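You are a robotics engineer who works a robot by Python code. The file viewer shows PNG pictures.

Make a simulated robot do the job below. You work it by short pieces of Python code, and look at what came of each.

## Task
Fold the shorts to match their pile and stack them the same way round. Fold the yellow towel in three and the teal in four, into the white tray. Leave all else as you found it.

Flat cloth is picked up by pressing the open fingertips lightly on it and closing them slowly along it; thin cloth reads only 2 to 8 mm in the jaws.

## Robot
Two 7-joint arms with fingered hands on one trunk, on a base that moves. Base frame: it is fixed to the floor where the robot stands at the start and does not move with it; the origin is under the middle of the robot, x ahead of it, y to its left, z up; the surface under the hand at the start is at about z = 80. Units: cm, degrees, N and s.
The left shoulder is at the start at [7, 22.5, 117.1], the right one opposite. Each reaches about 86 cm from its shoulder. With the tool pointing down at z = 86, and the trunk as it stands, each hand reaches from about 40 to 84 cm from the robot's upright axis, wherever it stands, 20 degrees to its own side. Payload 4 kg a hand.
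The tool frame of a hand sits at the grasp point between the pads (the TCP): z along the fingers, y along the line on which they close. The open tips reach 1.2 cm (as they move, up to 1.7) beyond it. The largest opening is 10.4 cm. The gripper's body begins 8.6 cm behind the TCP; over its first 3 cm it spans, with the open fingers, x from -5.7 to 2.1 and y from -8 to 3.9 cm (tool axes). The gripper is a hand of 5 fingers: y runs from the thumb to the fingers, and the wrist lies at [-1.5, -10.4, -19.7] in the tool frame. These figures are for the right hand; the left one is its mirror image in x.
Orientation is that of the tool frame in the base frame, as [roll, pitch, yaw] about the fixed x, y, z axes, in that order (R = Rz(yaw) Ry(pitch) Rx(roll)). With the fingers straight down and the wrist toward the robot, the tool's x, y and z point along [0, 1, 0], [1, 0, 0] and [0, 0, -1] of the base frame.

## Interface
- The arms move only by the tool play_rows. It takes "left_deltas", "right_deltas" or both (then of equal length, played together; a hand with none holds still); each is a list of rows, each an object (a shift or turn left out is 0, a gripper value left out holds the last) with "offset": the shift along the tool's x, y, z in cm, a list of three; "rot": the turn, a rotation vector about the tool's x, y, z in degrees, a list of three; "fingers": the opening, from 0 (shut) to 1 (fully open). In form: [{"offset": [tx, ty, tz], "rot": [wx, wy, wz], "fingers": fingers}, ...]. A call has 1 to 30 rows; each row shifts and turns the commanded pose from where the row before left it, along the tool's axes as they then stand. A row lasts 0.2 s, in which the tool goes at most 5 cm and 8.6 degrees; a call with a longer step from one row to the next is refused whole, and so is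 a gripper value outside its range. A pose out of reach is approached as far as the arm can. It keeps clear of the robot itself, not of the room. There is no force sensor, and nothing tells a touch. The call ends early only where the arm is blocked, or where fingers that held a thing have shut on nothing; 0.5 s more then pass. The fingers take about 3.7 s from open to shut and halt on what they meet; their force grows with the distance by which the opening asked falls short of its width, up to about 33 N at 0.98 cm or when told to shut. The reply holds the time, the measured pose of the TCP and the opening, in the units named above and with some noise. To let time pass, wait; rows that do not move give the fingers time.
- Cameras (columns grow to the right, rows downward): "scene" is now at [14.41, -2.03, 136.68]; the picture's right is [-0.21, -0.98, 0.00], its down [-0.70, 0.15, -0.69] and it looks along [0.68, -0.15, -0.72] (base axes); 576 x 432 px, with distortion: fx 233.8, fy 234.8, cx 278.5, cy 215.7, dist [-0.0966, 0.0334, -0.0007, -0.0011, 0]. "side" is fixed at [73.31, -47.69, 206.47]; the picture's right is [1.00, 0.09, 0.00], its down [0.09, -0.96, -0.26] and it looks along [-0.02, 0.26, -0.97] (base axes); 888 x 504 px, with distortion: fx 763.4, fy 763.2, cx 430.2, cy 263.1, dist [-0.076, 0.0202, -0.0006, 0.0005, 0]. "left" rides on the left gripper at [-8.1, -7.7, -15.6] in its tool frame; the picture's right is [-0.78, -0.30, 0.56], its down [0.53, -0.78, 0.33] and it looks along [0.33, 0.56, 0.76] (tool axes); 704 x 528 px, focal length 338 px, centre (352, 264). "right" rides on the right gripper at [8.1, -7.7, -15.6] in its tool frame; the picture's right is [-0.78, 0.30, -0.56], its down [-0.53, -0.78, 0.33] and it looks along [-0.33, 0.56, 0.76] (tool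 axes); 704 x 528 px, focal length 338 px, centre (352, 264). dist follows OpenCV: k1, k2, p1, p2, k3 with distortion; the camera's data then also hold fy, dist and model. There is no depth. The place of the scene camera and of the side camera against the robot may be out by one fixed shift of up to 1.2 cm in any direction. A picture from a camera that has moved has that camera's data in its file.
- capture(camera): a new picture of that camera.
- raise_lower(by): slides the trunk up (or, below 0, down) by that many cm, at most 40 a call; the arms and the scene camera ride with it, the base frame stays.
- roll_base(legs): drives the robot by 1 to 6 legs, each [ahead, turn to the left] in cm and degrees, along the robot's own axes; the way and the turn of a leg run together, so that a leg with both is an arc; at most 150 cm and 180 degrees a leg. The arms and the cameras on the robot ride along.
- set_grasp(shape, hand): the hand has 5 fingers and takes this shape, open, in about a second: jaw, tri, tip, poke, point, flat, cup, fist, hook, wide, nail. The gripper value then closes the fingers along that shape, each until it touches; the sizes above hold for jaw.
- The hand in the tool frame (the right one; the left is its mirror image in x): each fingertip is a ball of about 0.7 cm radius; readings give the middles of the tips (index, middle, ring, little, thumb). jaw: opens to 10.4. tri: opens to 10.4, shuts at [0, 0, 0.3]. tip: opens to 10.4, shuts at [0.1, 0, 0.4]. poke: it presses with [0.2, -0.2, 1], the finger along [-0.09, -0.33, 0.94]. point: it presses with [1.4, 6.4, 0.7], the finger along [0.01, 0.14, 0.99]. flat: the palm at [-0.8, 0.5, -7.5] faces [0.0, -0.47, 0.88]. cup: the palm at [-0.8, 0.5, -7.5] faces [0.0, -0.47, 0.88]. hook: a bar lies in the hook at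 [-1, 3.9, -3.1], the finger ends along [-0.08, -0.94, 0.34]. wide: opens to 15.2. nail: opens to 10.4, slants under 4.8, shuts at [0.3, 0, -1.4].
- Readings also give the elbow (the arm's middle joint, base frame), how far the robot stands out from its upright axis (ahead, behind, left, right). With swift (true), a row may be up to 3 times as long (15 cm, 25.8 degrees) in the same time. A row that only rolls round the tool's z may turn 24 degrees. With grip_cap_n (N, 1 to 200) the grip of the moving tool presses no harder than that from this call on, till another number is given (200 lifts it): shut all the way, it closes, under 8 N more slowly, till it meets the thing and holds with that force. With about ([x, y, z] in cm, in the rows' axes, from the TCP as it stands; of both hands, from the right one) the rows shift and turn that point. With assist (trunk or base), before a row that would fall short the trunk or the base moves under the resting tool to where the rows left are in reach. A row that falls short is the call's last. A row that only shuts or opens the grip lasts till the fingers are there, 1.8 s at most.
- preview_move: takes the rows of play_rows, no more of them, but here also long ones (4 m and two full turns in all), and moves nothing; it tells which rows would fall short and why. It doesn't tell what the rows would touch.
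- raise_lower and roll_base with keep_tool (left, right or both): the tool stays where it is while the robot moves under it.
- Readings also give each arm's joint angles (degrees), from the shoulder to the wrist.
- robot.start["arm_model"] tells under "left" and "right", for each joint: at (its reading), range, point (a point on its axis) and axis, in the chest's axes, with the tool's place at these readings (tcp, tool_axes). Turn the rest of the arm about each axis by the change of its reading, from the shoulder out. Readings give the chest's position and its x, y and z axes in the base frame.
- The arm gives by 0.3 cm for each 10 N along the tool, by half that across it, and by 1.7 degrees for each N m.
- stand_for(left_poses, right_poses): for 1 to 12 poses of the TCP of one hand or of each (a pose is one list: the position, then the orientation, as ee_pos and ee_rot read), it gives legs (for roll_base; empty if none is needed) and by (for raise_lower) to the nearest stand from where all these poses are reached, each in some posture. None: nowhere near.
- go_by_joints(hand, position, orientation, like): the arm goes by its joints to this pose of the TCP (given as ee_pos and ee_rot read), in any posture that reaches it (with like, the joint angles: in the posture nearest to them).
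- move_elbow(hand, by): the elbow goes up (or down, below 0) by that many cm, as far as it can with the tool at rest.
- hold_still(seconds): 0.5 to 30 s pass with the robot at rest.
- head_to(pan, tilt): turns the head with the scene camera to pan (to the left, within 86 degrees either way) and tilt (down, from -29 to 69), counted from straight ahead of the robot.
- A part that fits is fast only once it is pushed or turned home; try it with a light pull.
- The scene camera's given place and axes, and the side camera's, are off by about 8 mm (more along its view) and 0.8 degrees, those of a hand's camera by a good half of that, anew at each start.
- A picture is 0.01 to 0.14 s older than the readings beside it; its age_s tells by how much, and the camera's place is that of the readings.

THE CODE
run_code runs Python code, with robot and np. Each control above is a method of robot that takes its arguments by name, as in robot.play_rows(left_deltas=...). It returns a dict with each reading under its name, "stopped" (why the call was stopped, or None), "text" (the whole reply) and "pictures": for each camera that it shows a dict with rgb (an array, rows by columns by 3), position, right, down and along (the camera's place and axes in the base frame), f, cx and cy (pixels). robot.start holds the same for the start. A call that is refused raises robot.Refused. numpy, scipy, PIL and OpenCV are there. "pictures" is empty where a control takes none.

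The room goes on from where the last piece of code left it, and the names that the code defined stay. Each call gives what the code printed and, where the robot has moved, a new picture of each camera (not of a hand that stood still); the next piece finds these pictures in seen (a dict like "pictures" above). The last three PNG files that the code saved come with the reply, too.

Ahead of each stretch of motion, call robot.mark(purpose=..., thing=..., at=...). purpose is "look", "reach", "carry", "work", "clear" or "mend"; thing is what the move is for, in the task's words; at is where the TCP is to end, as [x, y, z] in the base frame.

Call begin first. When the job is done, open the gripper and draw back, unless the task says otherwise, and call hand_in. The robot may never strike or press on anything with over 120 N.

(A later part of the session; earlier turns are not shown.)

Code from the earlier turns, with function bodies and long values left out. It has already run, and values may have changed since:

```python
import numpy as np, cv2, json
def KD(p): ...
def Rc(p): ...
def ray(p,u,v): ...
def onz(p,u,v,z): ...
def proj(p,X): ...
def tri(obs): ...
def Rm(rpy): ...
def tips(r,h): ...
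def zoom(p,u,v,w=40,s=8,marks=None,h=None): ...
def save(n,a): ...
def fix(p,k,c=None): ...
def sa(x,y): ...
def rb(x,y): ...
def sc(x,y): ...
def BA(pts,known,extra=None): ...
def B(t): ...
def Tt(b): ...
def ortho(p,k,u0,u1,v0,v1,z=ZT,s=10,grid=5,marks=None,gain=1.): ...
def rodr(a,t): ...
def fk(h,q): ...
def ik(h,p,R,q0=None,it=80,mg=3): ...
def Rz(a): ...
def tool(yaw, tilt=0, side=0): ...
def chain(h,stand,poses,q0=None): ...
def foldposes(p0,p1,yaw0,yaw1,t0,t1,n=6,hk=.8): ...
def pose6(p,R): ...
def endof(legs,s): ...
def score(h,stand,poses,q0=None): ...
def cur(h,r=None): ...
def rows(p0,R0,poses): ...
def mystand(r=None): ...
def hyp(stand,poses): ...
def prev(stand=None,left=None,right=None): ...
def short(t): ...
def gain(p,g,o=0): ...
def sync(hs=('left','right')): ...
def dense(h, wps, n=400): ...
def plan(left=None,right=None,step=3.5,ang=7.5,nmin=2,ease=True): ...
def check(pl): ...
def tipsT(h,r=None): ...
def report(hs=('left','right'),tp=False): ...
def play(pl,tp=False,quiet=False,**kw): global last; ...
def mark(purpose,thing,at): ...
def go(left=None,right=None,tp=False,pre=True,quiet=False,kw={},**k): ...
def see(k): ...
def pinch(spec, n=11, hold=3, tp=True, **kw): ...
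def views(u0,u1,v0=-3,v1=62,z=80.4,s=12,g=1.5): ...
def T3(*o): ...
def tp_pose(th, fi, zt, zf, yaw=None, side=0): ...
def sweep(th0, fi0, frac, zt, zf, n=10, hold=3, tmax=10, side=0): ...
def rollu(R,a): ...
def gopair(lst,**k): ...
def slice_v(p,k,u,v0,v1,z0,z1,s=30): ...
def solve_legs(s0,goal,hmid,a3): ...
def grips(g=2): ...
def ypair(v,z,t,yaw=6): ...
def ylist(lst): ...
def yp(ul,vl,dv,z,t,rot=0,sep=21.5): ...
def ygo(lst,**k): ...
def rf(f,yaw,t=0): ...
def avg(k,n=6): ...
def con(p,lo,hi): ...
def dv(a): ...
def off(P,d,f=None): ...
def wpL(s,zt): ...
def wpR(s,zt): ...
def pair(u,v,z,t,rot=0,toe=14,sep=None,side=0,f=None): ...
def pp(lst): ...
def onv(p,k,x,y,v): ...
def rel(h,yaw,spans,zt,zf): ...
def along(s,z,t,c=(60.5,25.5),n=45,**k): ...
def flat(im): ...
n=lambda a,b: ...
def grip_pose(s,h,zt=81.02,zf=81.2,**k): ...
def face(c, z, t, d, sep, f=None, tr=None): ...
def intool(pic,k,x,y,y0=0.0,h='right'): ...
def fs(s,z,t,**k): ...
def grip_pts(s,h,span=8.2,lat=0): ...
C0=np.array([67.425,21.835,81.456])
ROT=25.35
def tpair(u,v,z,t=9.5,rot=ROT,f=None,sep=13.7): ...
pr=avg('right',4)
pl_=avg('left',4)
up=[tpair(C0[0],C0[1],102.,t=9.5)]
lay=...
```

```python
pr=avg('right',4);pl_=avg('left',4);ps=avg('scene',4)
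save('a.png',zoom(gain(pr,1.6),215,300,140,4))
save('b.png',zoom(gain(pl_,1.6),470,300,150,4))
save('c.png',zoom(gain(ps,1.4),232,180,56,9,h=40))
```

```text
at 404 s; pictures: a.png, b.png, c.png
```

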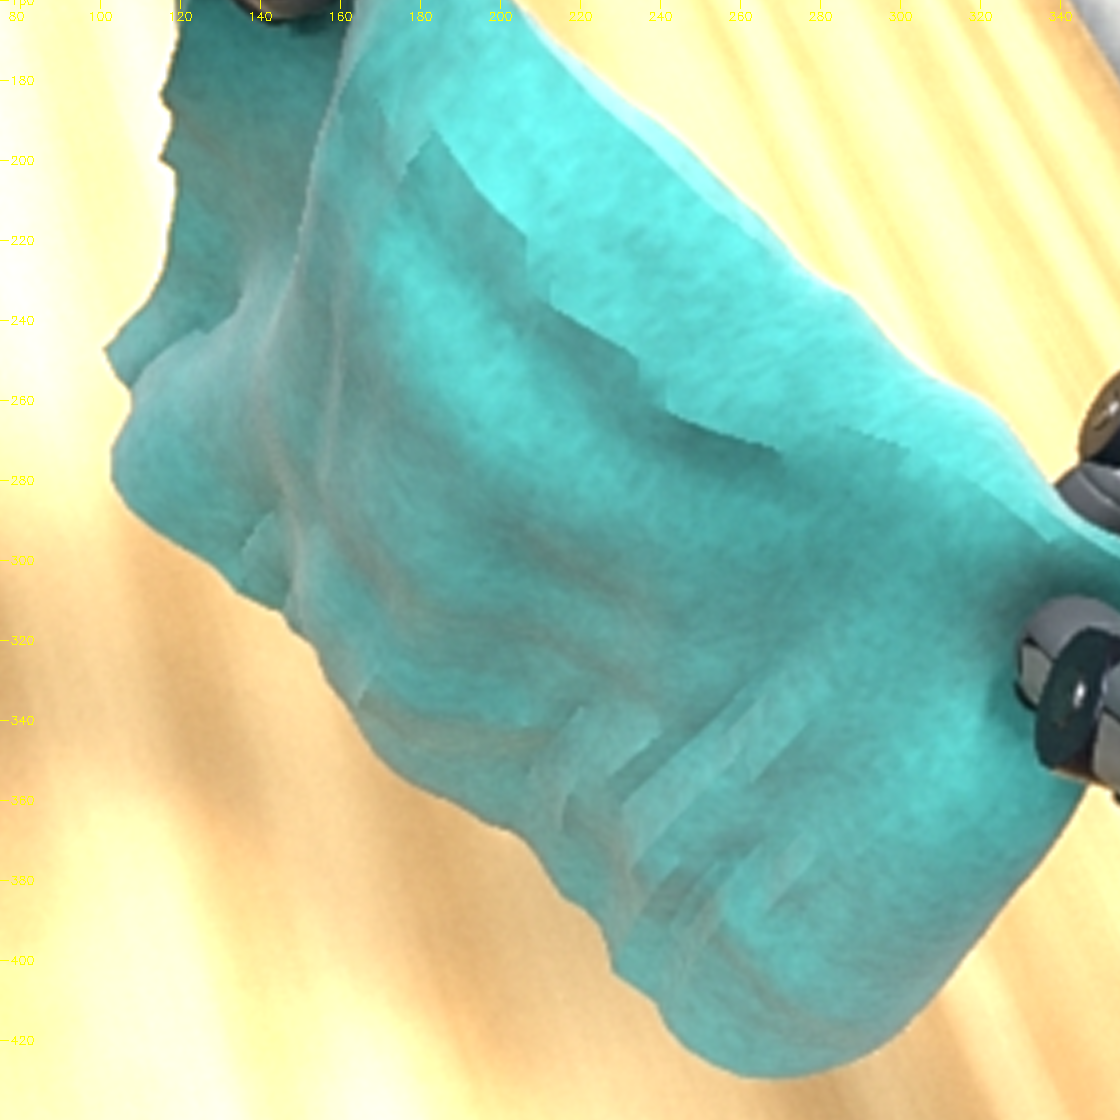

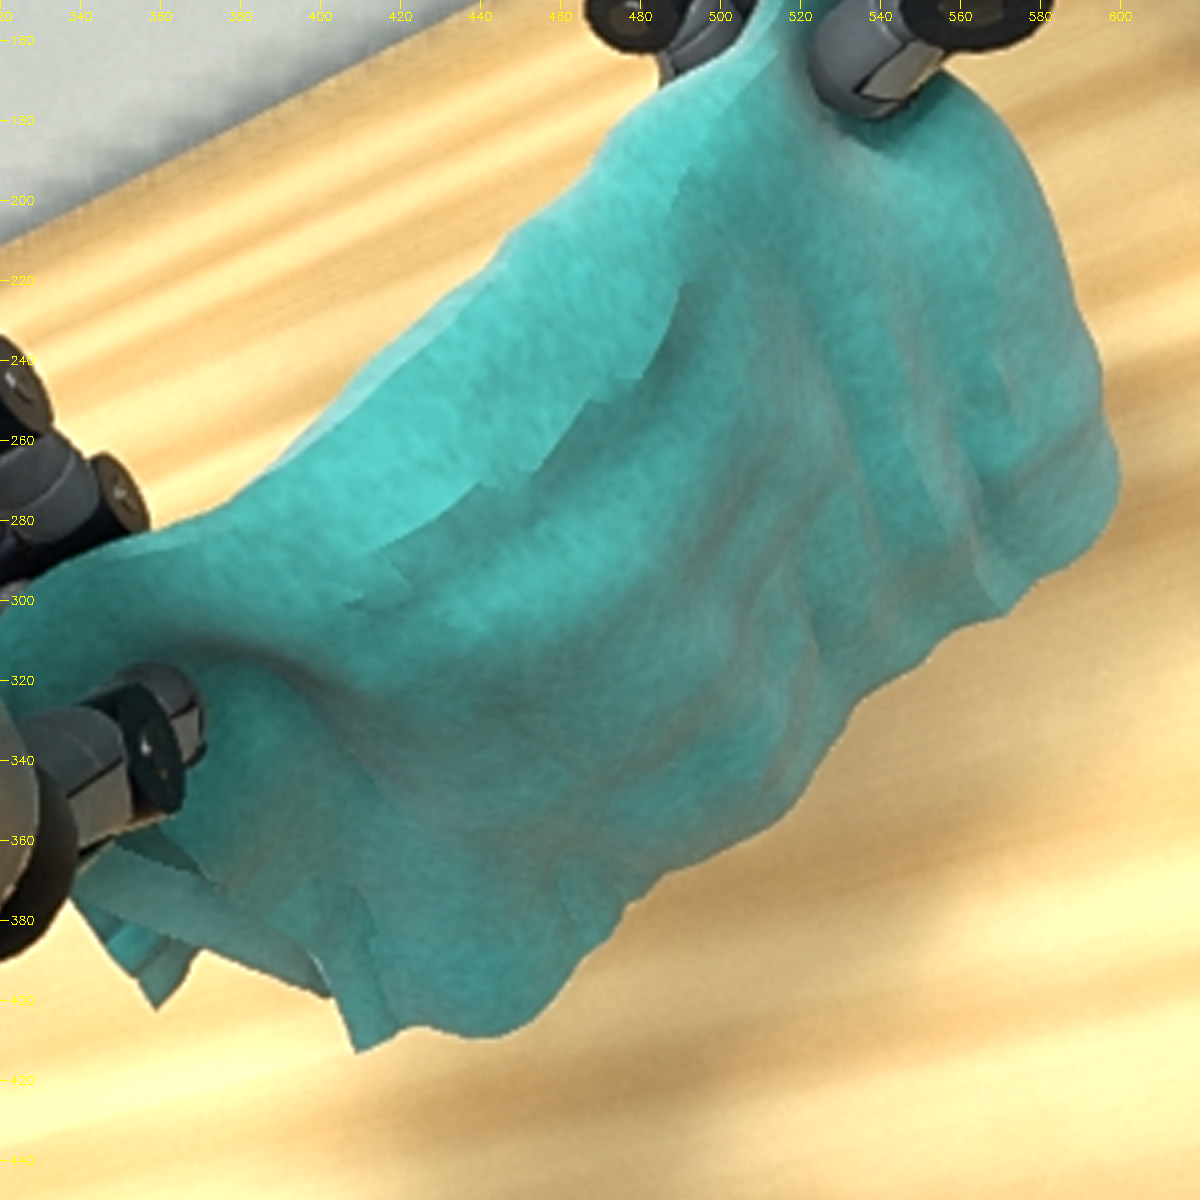

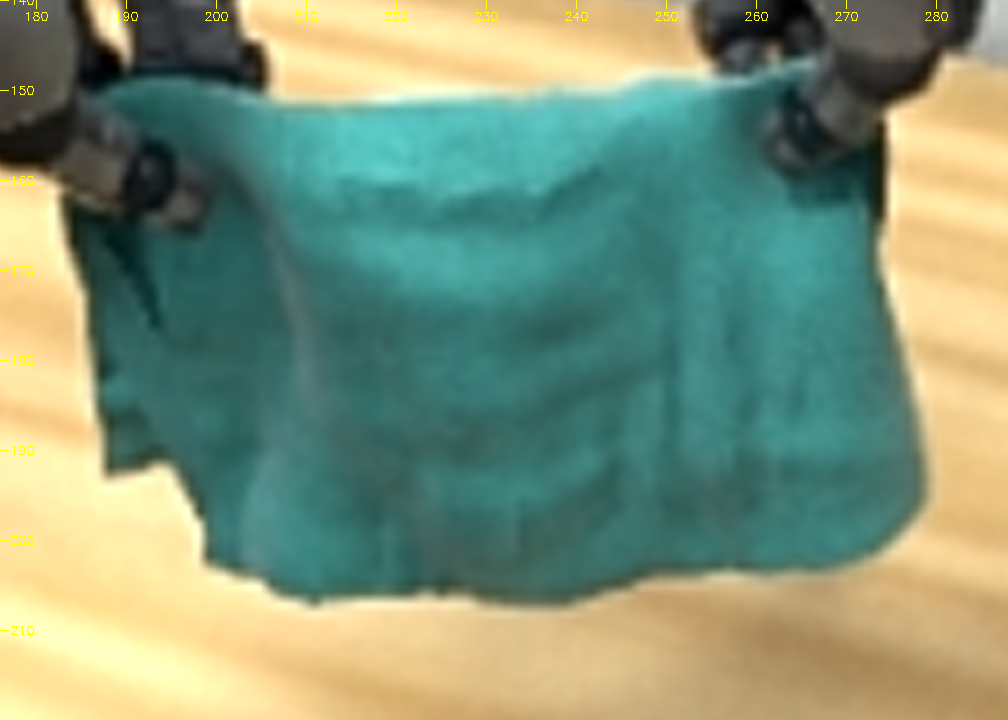

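```python
e1=np.r_[dv(ROT),0];e2=np.r_[dv(ROT+90),0];Cn=np.array([C0[0],C0[1],102.05])
def loc(x):
    x=np.array(x[0] if isinstance(x,tuple) else x,float)[:3]-Cn;return np.round([x@e1,x@e2,x[2]],1)
for nm,obs in {'nearL corner':[(pr,'right',101,247),(pl_,'left',409,413),(ps,'scene',198.8,202.5)],
 'nearL corner 2cam':[(pr,'right',101,247),(pl_,'left',409,413)],
 'farL corner':[(pl_,'left',359,402),(ps,'scene',187.7,193)],
 'bulgeL':[(pr,'right',105,283),(pl_,'left',445,409),(ps,'scene',210,207)],
 'mid':[(pr,'right',175,353),(pl_,'left',515,354),(ps,'scene',236,207)],
 'notch':[(pr,'right',228,403),(pl_,'left',570,304),(ps,'scene',259,203.5)],
 'right':[(pr,'right',275,429),(pl_,'left',598,280),(ps,'scene',275,200.5)],
 'ridge mid':[(pr,'right',270,222),(pl_,'left',430,230),(ps,'scene',228,151)]}.items():
    r=T3(*obs);print(nm,r,loc(r))
```

```text
nearL corner (array([60.19, 16.69, 91.43]), [0.05, 0.11, 0.16]) [ -8.7  -1.6 -10.6]
nearL corner 2cam (array([60.04, 16.68, 91.28]), [0.02, 0.02]) [ -8.9  -1.5 -10.8]
farL corner (array([56.17, 18.48, 91.51]), [0.08, 0.08]) [-11.6   1.8 -10.5]
bulgeL (array([62.96, 16.42, 91.11]), [0.13, 0.24, 0.36]) [ -6.4  -3.  -10.9]
mid (array([68.75, 19.01, 90.38]), [0.19, 0.05, 0.17]) [ -0.   -3.1 -11.7]
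notch (array([73.59, 20.92, 91.27]), [0.08, 0.05, 0.05]) [  5.2  -3.5 -10.8]
right (array([76.47, 23.12, 90.52]), [0.34, 0.73, 0.4]) [  8.7  -2.7 -11.5]
ridge mid (array([ 67.13,  22.72, 102.65]), [0.23, 0.16, 0.26]) [0.1 0.9 0.6]
at 404 s; pictures: none, as the robot has not moved
```

```python
save('a.png',zoom(gain(pr,1.8),125,90,125,4,h=90))
save('b.png',zoom(gain(pl_,1.8),300,290,130,4,h=120))
save('c.png',zoom(gain(ps,1.8),180,135,45,10,h=40))
```

```text
at 404 s; pictures: a.png, b.png, c.png
```

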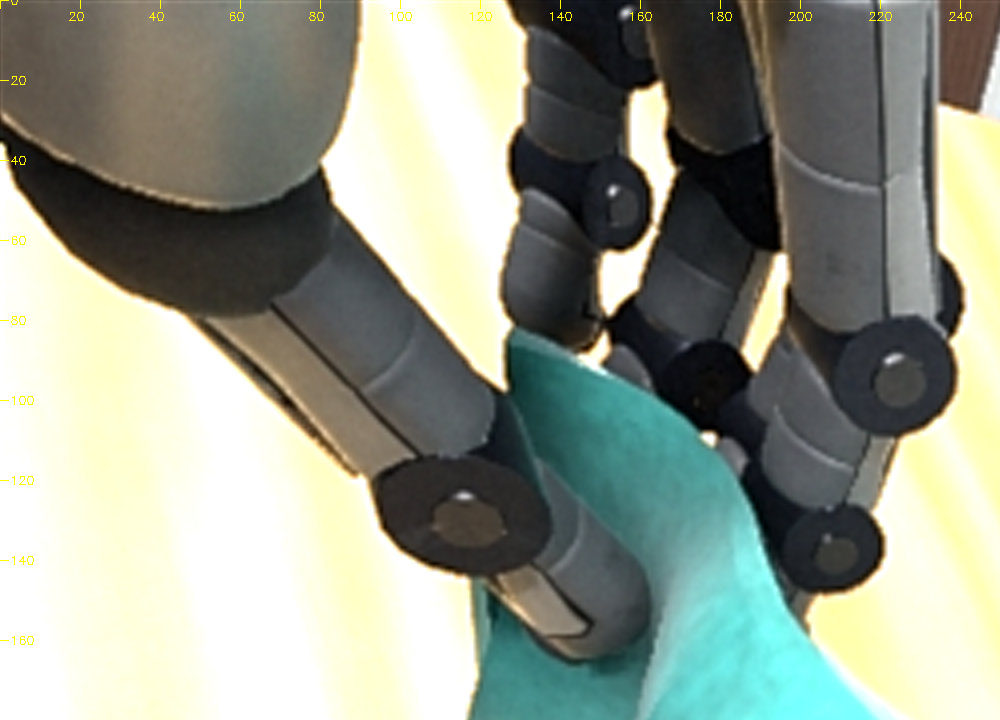

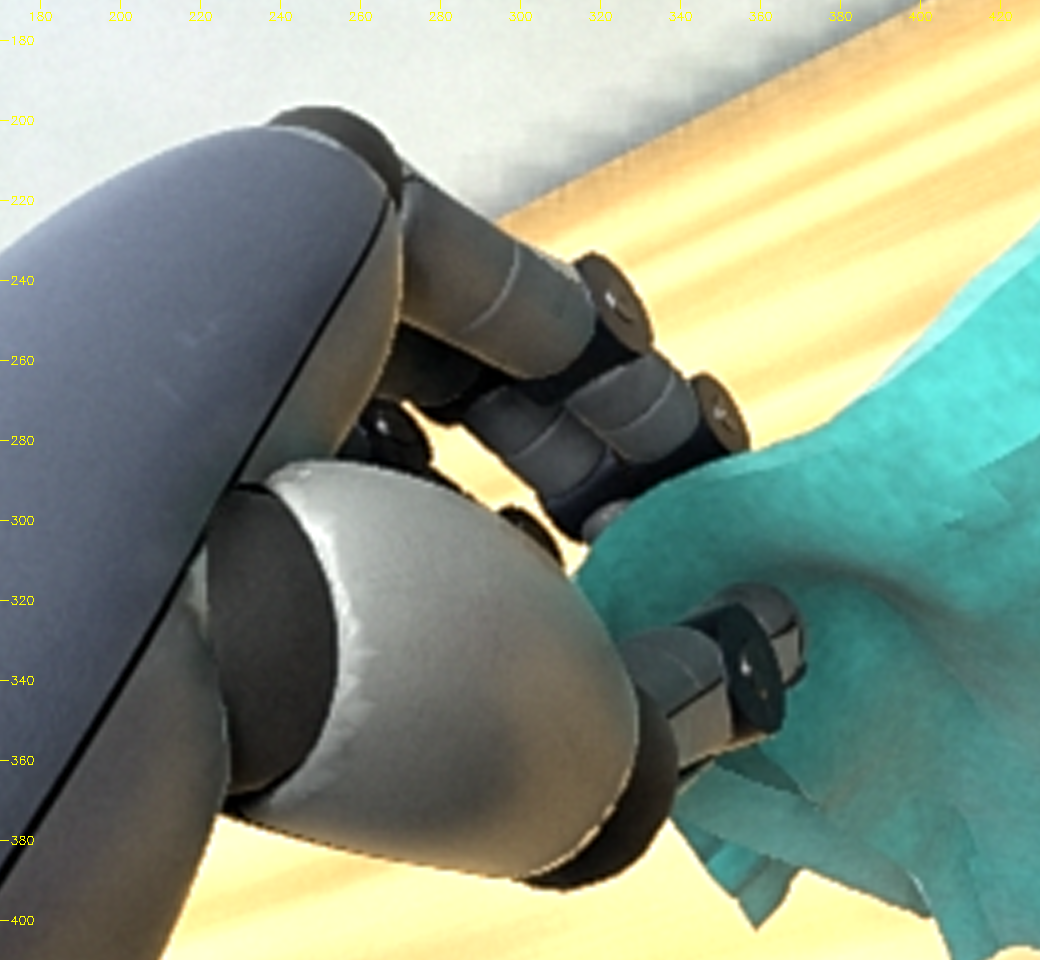

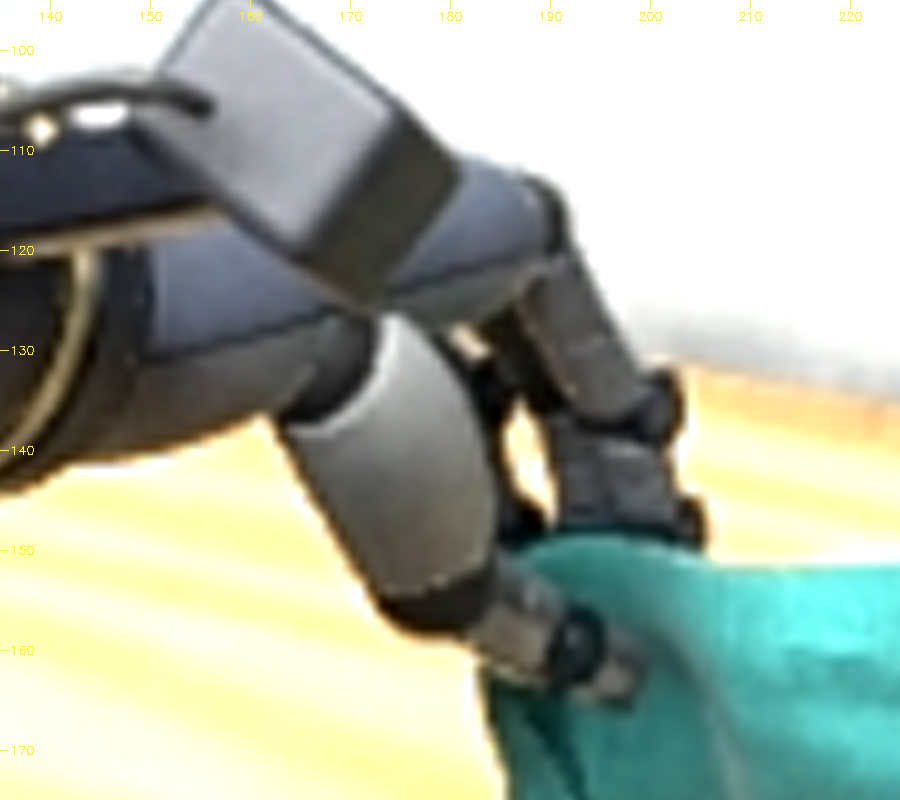

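```python
pL,RL=cur('left')
def tl(*o):
    x,e=T3(*o);return (RL.T@(x-pL)).round(2),e
print('thumb IP disc',tl((pr,'right',117,130),(pl_,'left',358,338)))
print('thumb MCP',tl((pr,'right',42,40),(pl_,'left',303,358),(ps,'scene',178,152)))
print('index DIP',tl((pr,'right',209,138),(pl_,'left',351,274)))
print('index PIP',tl((pr,'right',225,95),(pl_,'left',325,246)))
print('index MCP',tl((ps,'scene',187,116.5),(pl_,'left',250,216)))
```

```text
thumb IP disc (array([-0.95, -1.6 , -1.67]), [0.05, 0.05])
thumb MCP (array([-0.34, -2.89, -5.11]), [0.09, 0.2, 0.19])
index DIP (array([-1.4 ,  2.36, -0.86]), [0.05, 0.05])
index PIP (array([-1.64,  3.1 , -3.28]), [0.07, 0.07])
index MCP (array([-0.41,  3.94, -7.1 ]), [0.08, 0.08])
at 404 s; pictures: none, as the robot has not moved
```

```python
UC=108.5
def lp(v,z,t,f=None,u=None): return tpair(UC if u is None else u,v,z,t=t,rot=0,f=f)
lay=[lp(54.2,96,18),lp(53.4,93.0,17),lp(50.3,91.7,15),lp(46.5,88.9,11),lp(43.2,86,7.5),lp(40.8,83.9,5)]
carry=[tpair(99,39,102,rot=2,t=12),lp(50,100.5,16,u=107),lp(54.0,96.5,18)]
print(short(prev((92.6,-25.2,83,112.3),**pp(carry+lay))))
for t in (18,9.5,5):
    P=lp(45,90,t);a=P[0][0]+P[0][1]@np.array([-8.1,-7.7,-15.6]);b=P[1][0]+P[1][1]@np.array([8.1,-7.7,-15.6]);print(t,a.round(1),b.round(1))
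mark('carry','teal towel',[UC+6.85,54,96.5])
last=robot.roll_base(legs=[[0,83-mystand()[2]]]);sync();print(last['stopped'],mystand());report()
print(check(plan(**pp(carry),step=3)))
```

```text
every row is in reach
18 [103.4  31.4 103.4] [113.6  31.4 103.4]
9.5 [104.   33.4 105.1] [113.   33.4 105.1]
5 [104.4  34.5 105.8] [112.6  34.5 105.8]
None (np.float64(92.63595292040542), np.float64(-25.125897089365637), np.float64(82.92759590746176), np.float64(112.25))
left at [ 79.01  27.04 102.05] err [0. 0. 0.] rot err [0. 0. 0.] open 0.82 elbow [ 44.   3. 112.]
right at [ 92.71  28.26 102.02] err [0. 0. 0.] rot err [0. 0. 0.] open 1.37 elbow [131.   8. 119.]
every row is in reach
at 406 s; pictures: scene, right, left, side
```

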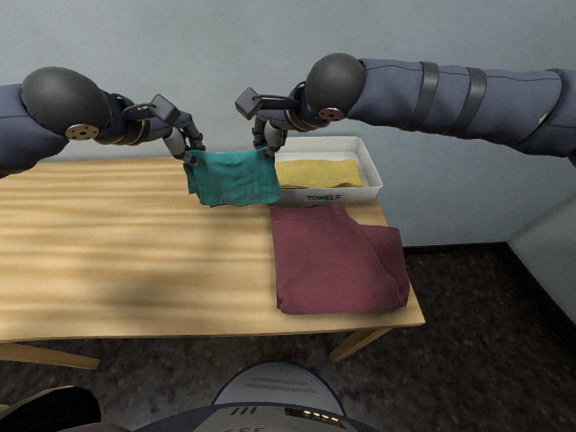

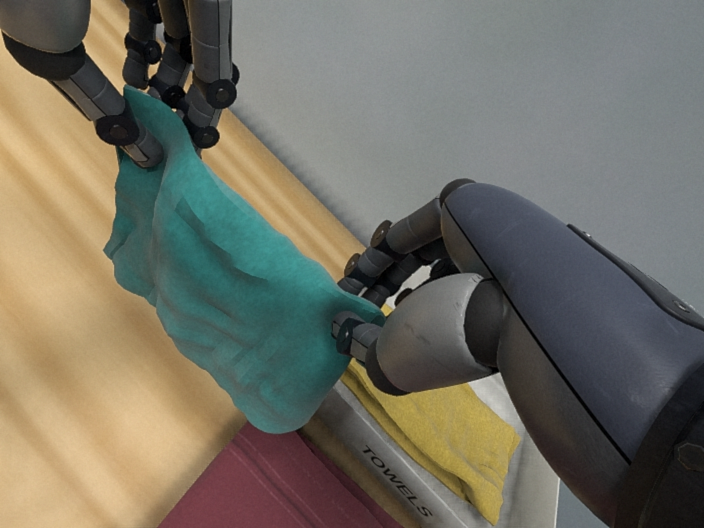

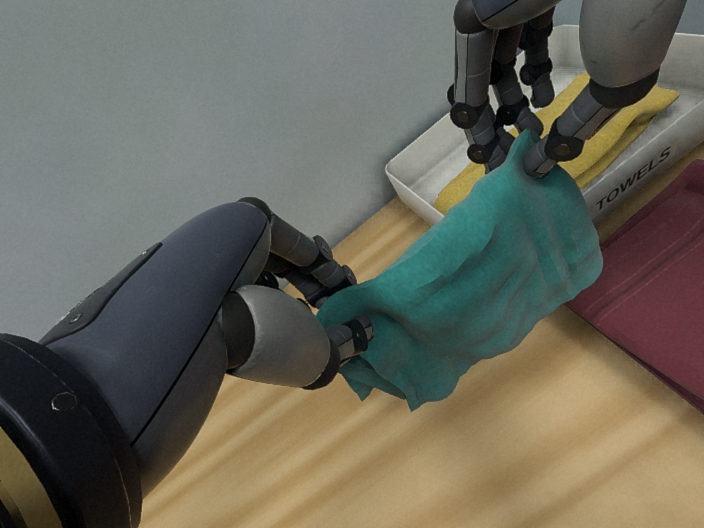

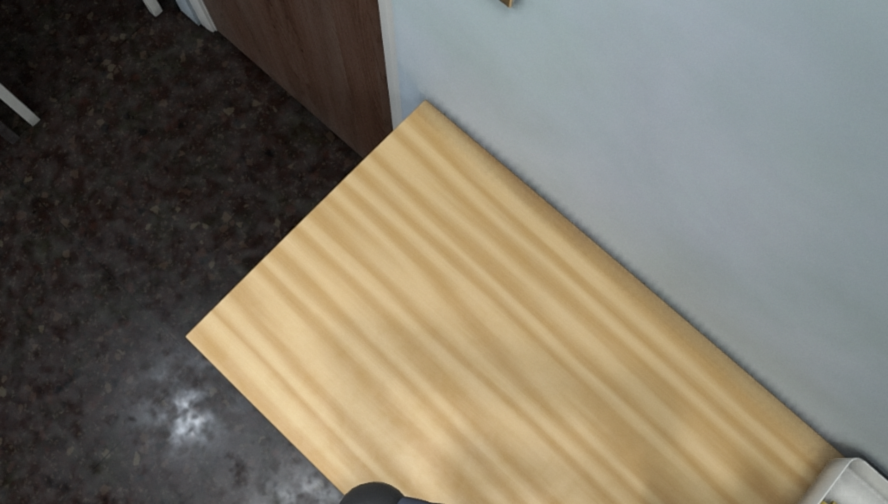

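```python
pr=avg('right',3);pl_=avg('left',3);ps=avg('scene',3)
rim=[(92.4,34.1),(124.3,34.1),(124.3,57.8),(92.4,57.8)]
def oo(p,k,z,mk=None):
    q=dict(p);q['rgb']=np.clip(p['rgb'],0,255).astype(np.uint8);return ortho(q,k,86,130,28,64,z,14,gain=1.4,marks=mk)
save('a.png',np.hstack([oo(ps,'scene',87.2,rim),oo(pl_,'left',87.2,rim)]))
save('b.png',np.hstack([oo(ps,'scene',81.5),oo(pl_,'left',81.5),oo(pr,'right',81.5)]))
```

```text
at 406 s; pictures: a.png, b.png
```

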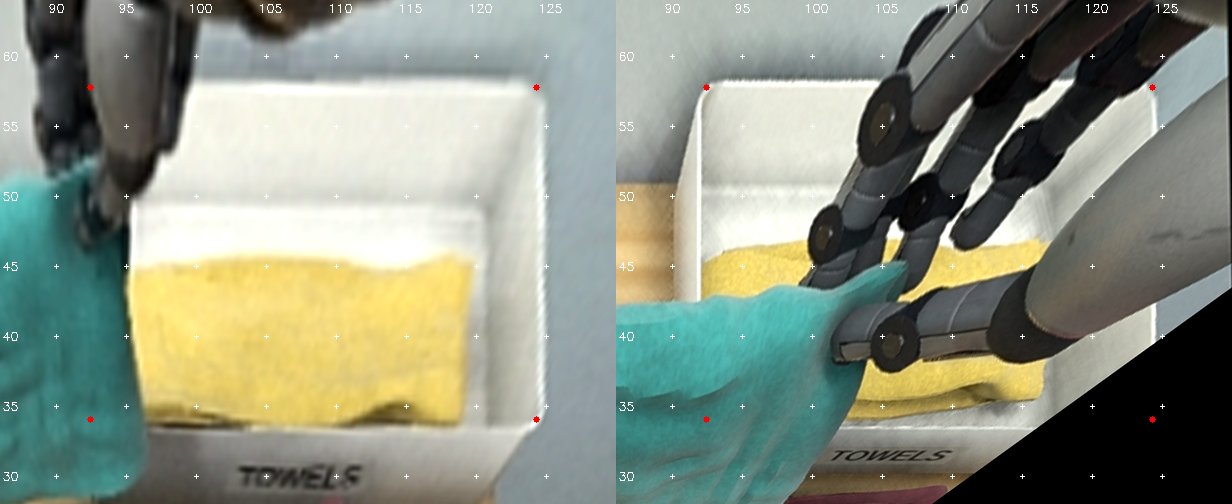

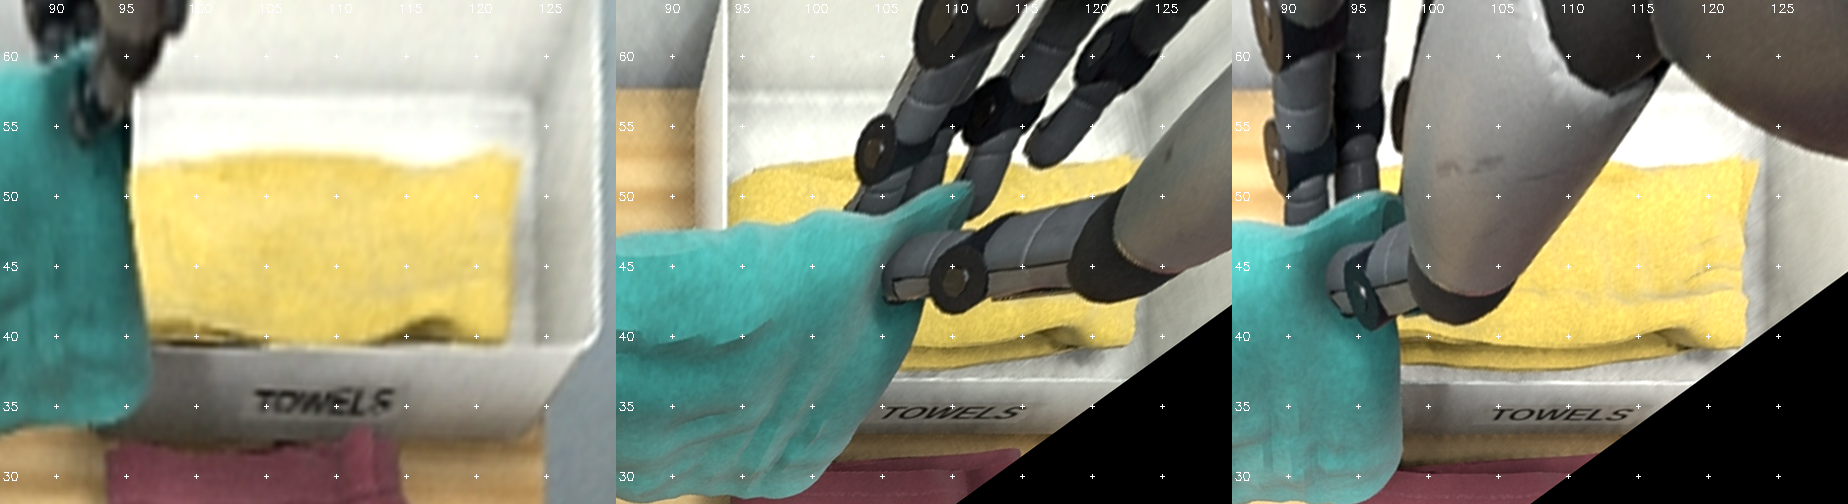

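```python
carry=[tpair(98,38,102,rot=2,t=12),lp(49.5,100.5,16,u=106.5),lp(53.8,96.0,18)]
go(**pp(carry),step=2.6,tp=True)
pr=avg('right',3);pl_=avg('left',3);ps=avg('scene',3)
save('a.png',zoom(gain(pr,1.6),240,260,190,3))
save('b.png',zoom(gain(pl_,1.6),460,270,190,3))
x,y=proj(fix(ps,'scene'),B(np.array([UC,52,90.])))
save('c.png',zoom(gain(ps,1.3),int(x),int(y),65,8,h=45))
```

```text
left at [101.6   53.81  96.06] err [-0.05  0.01  0.06] rot err [-0.   0.1  0.1] open 0.82 elbow [ 71.  17. 109.]
   tips [[102.64, 55.14, 96.07], [101.03, 55.44, 96.08], [99.36, 55.44, 95.97], [97.7, 55.78, 96.97], [101.88, 53.47, 95.87]] 
   tool [[-0.51, 1.51, 0.55], [1.09, 1.31, 0.26], [2.66, 0.79, -0.01], [4.19, 0.92, -1.24], [-0.35, -0.29, 0.16]]
right at [115.37  53.78  96.11] err [ 0.02 -0.02  0.11] rot err [ 0.2 -0.2 -0.3] open 1.34 elbow [129.   9. 110.]
   tips [[114.21, 55.12, 96.32], [115.77, 55.83, 96.1], [117.63, 55.68, 96.05], [119.28, 56.04, 97.03], [115.45, 53.52, 96.07]] 
   tool [[0.65, 1.61, 0.4], [-1.07, 1.73, 0.44], [-2.76, 1.04, 0.03], [-4.29, 1.19, -1.16], [0.01, -0.27, -0.05]]
at 412 s; pictures: scene, right, left, side, a.png, b.png, c.png
```

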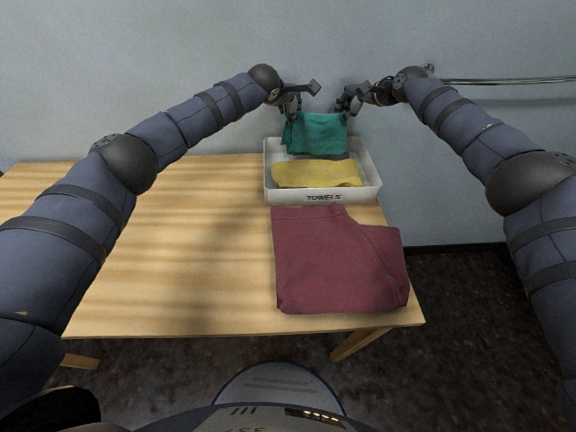

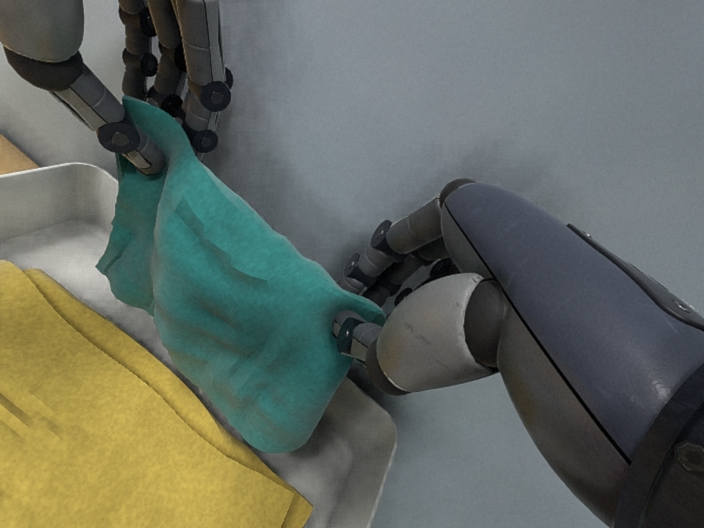

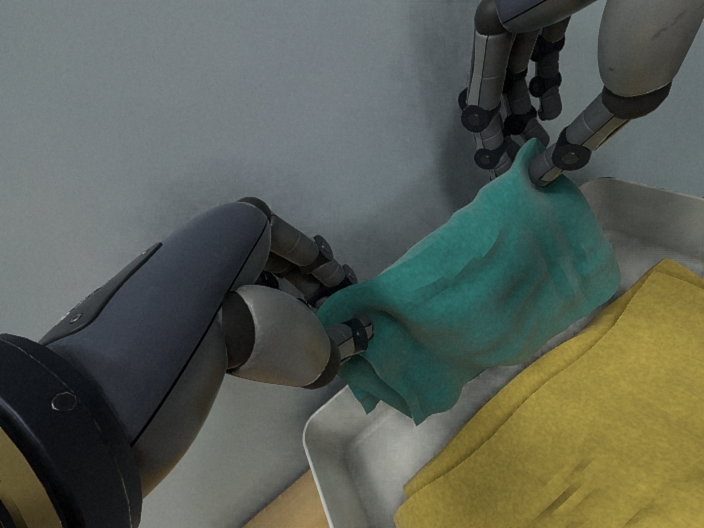

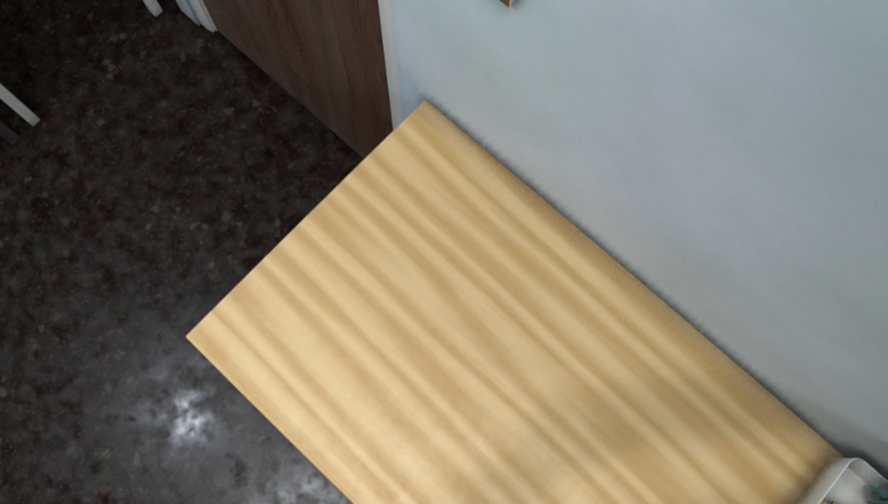

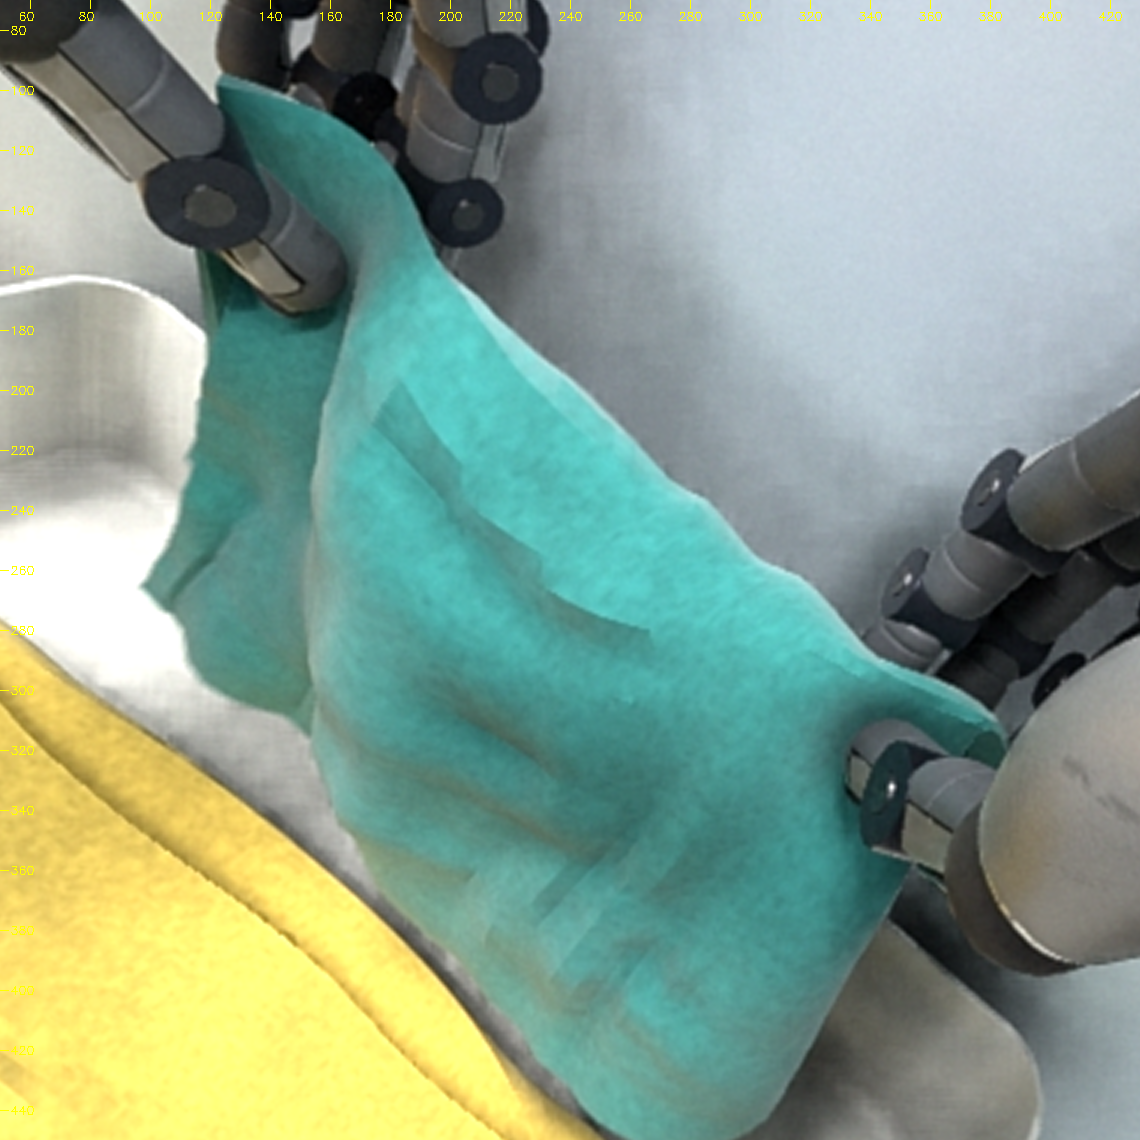

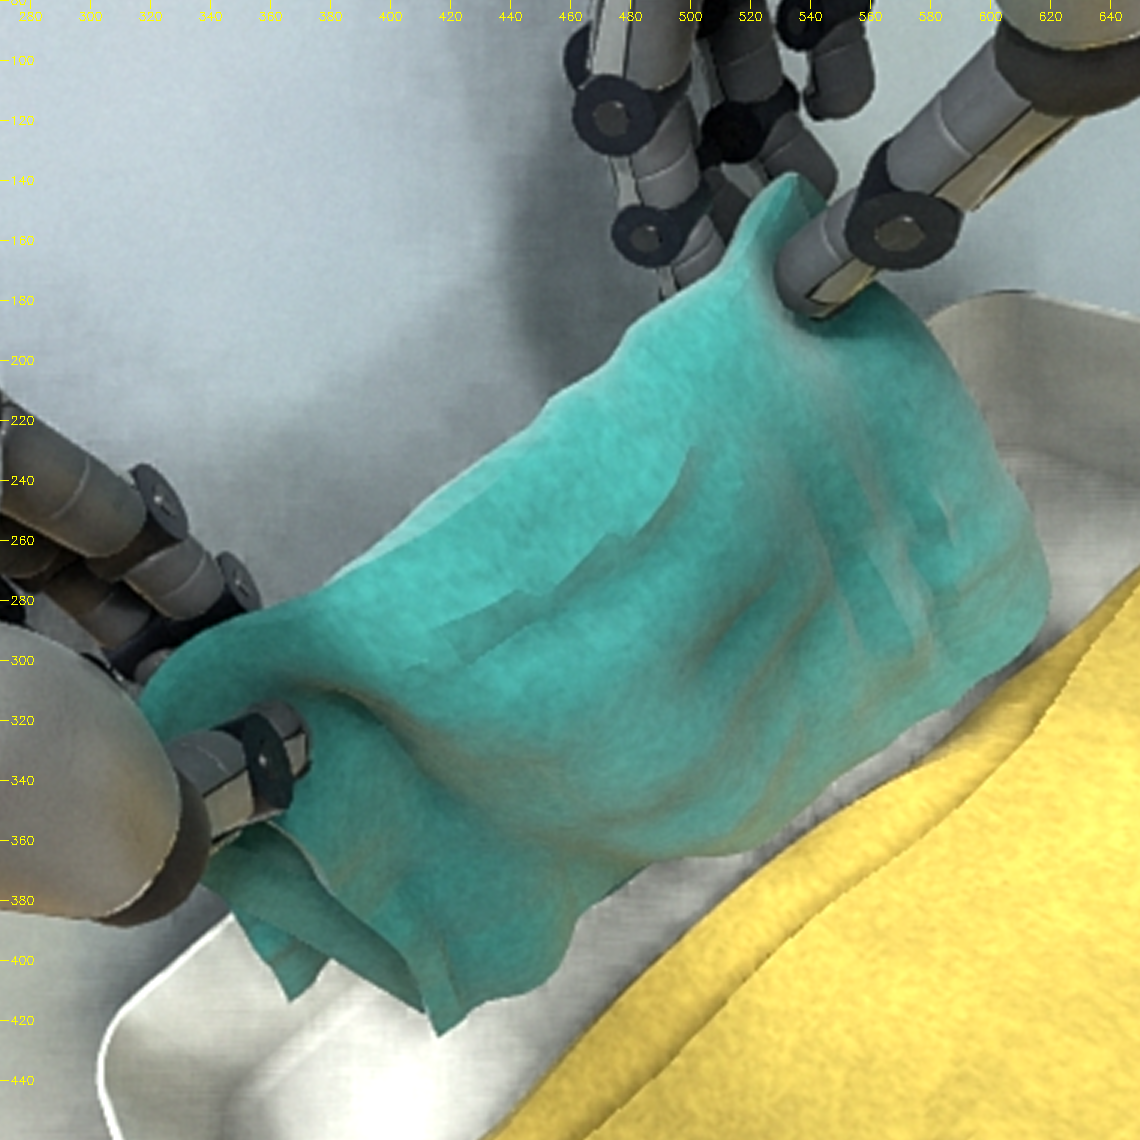

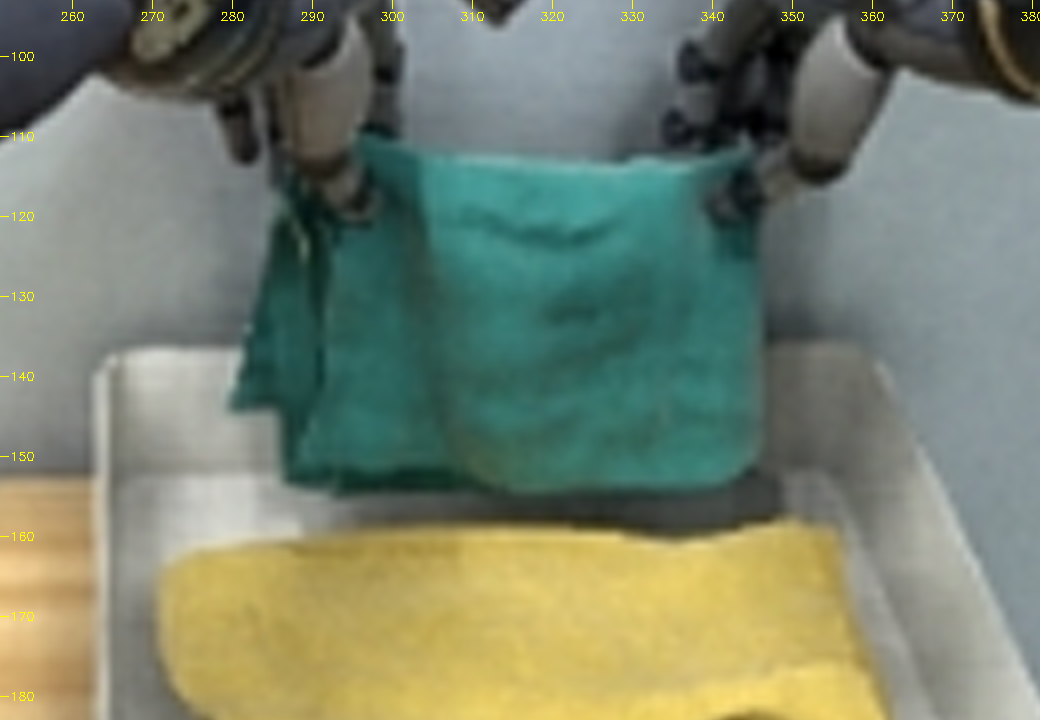

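```python
mark('carry','teal towel',[UC+6.85,40.8,83.9])
lay1=[lp(53.4,93.2,17.5),lp(50.5,91.6,15),lp(46.8,88.9,11.5)]
go(**pp(lay1),step=1.1)
pr=avg('right',3);pl_=avg('left',3);ps=avg('scene',3)
save('a.png',zoom(gain(pr,1.6),260,240,190,3))
save('b.png',zoom(gain(pl_,1.6),440,250,190,3))
x,y=proj(fix(ps,'scene'),B(np.array([UC,48,86.])))
save('c.png',zoom(gain(ps,1.3),int(x),int(y),65,8,h=45))
```

```text
left at [101.6   46.79  89.04] err [-0.05 -0.01  0.14] rot err [ 0.  -0.2 -0. ] open 0.79 elbow [ 68.  17. 105.]
right at [115.35  46.78  88.93] err [-0.   -0.02  0.03] rot err [-0.1 -0.1  0.1] open 1.32 elbow [135.   6. 109.]
at 415 s; pictures: scene, right, left, side, a.png, b.png, c.png
```

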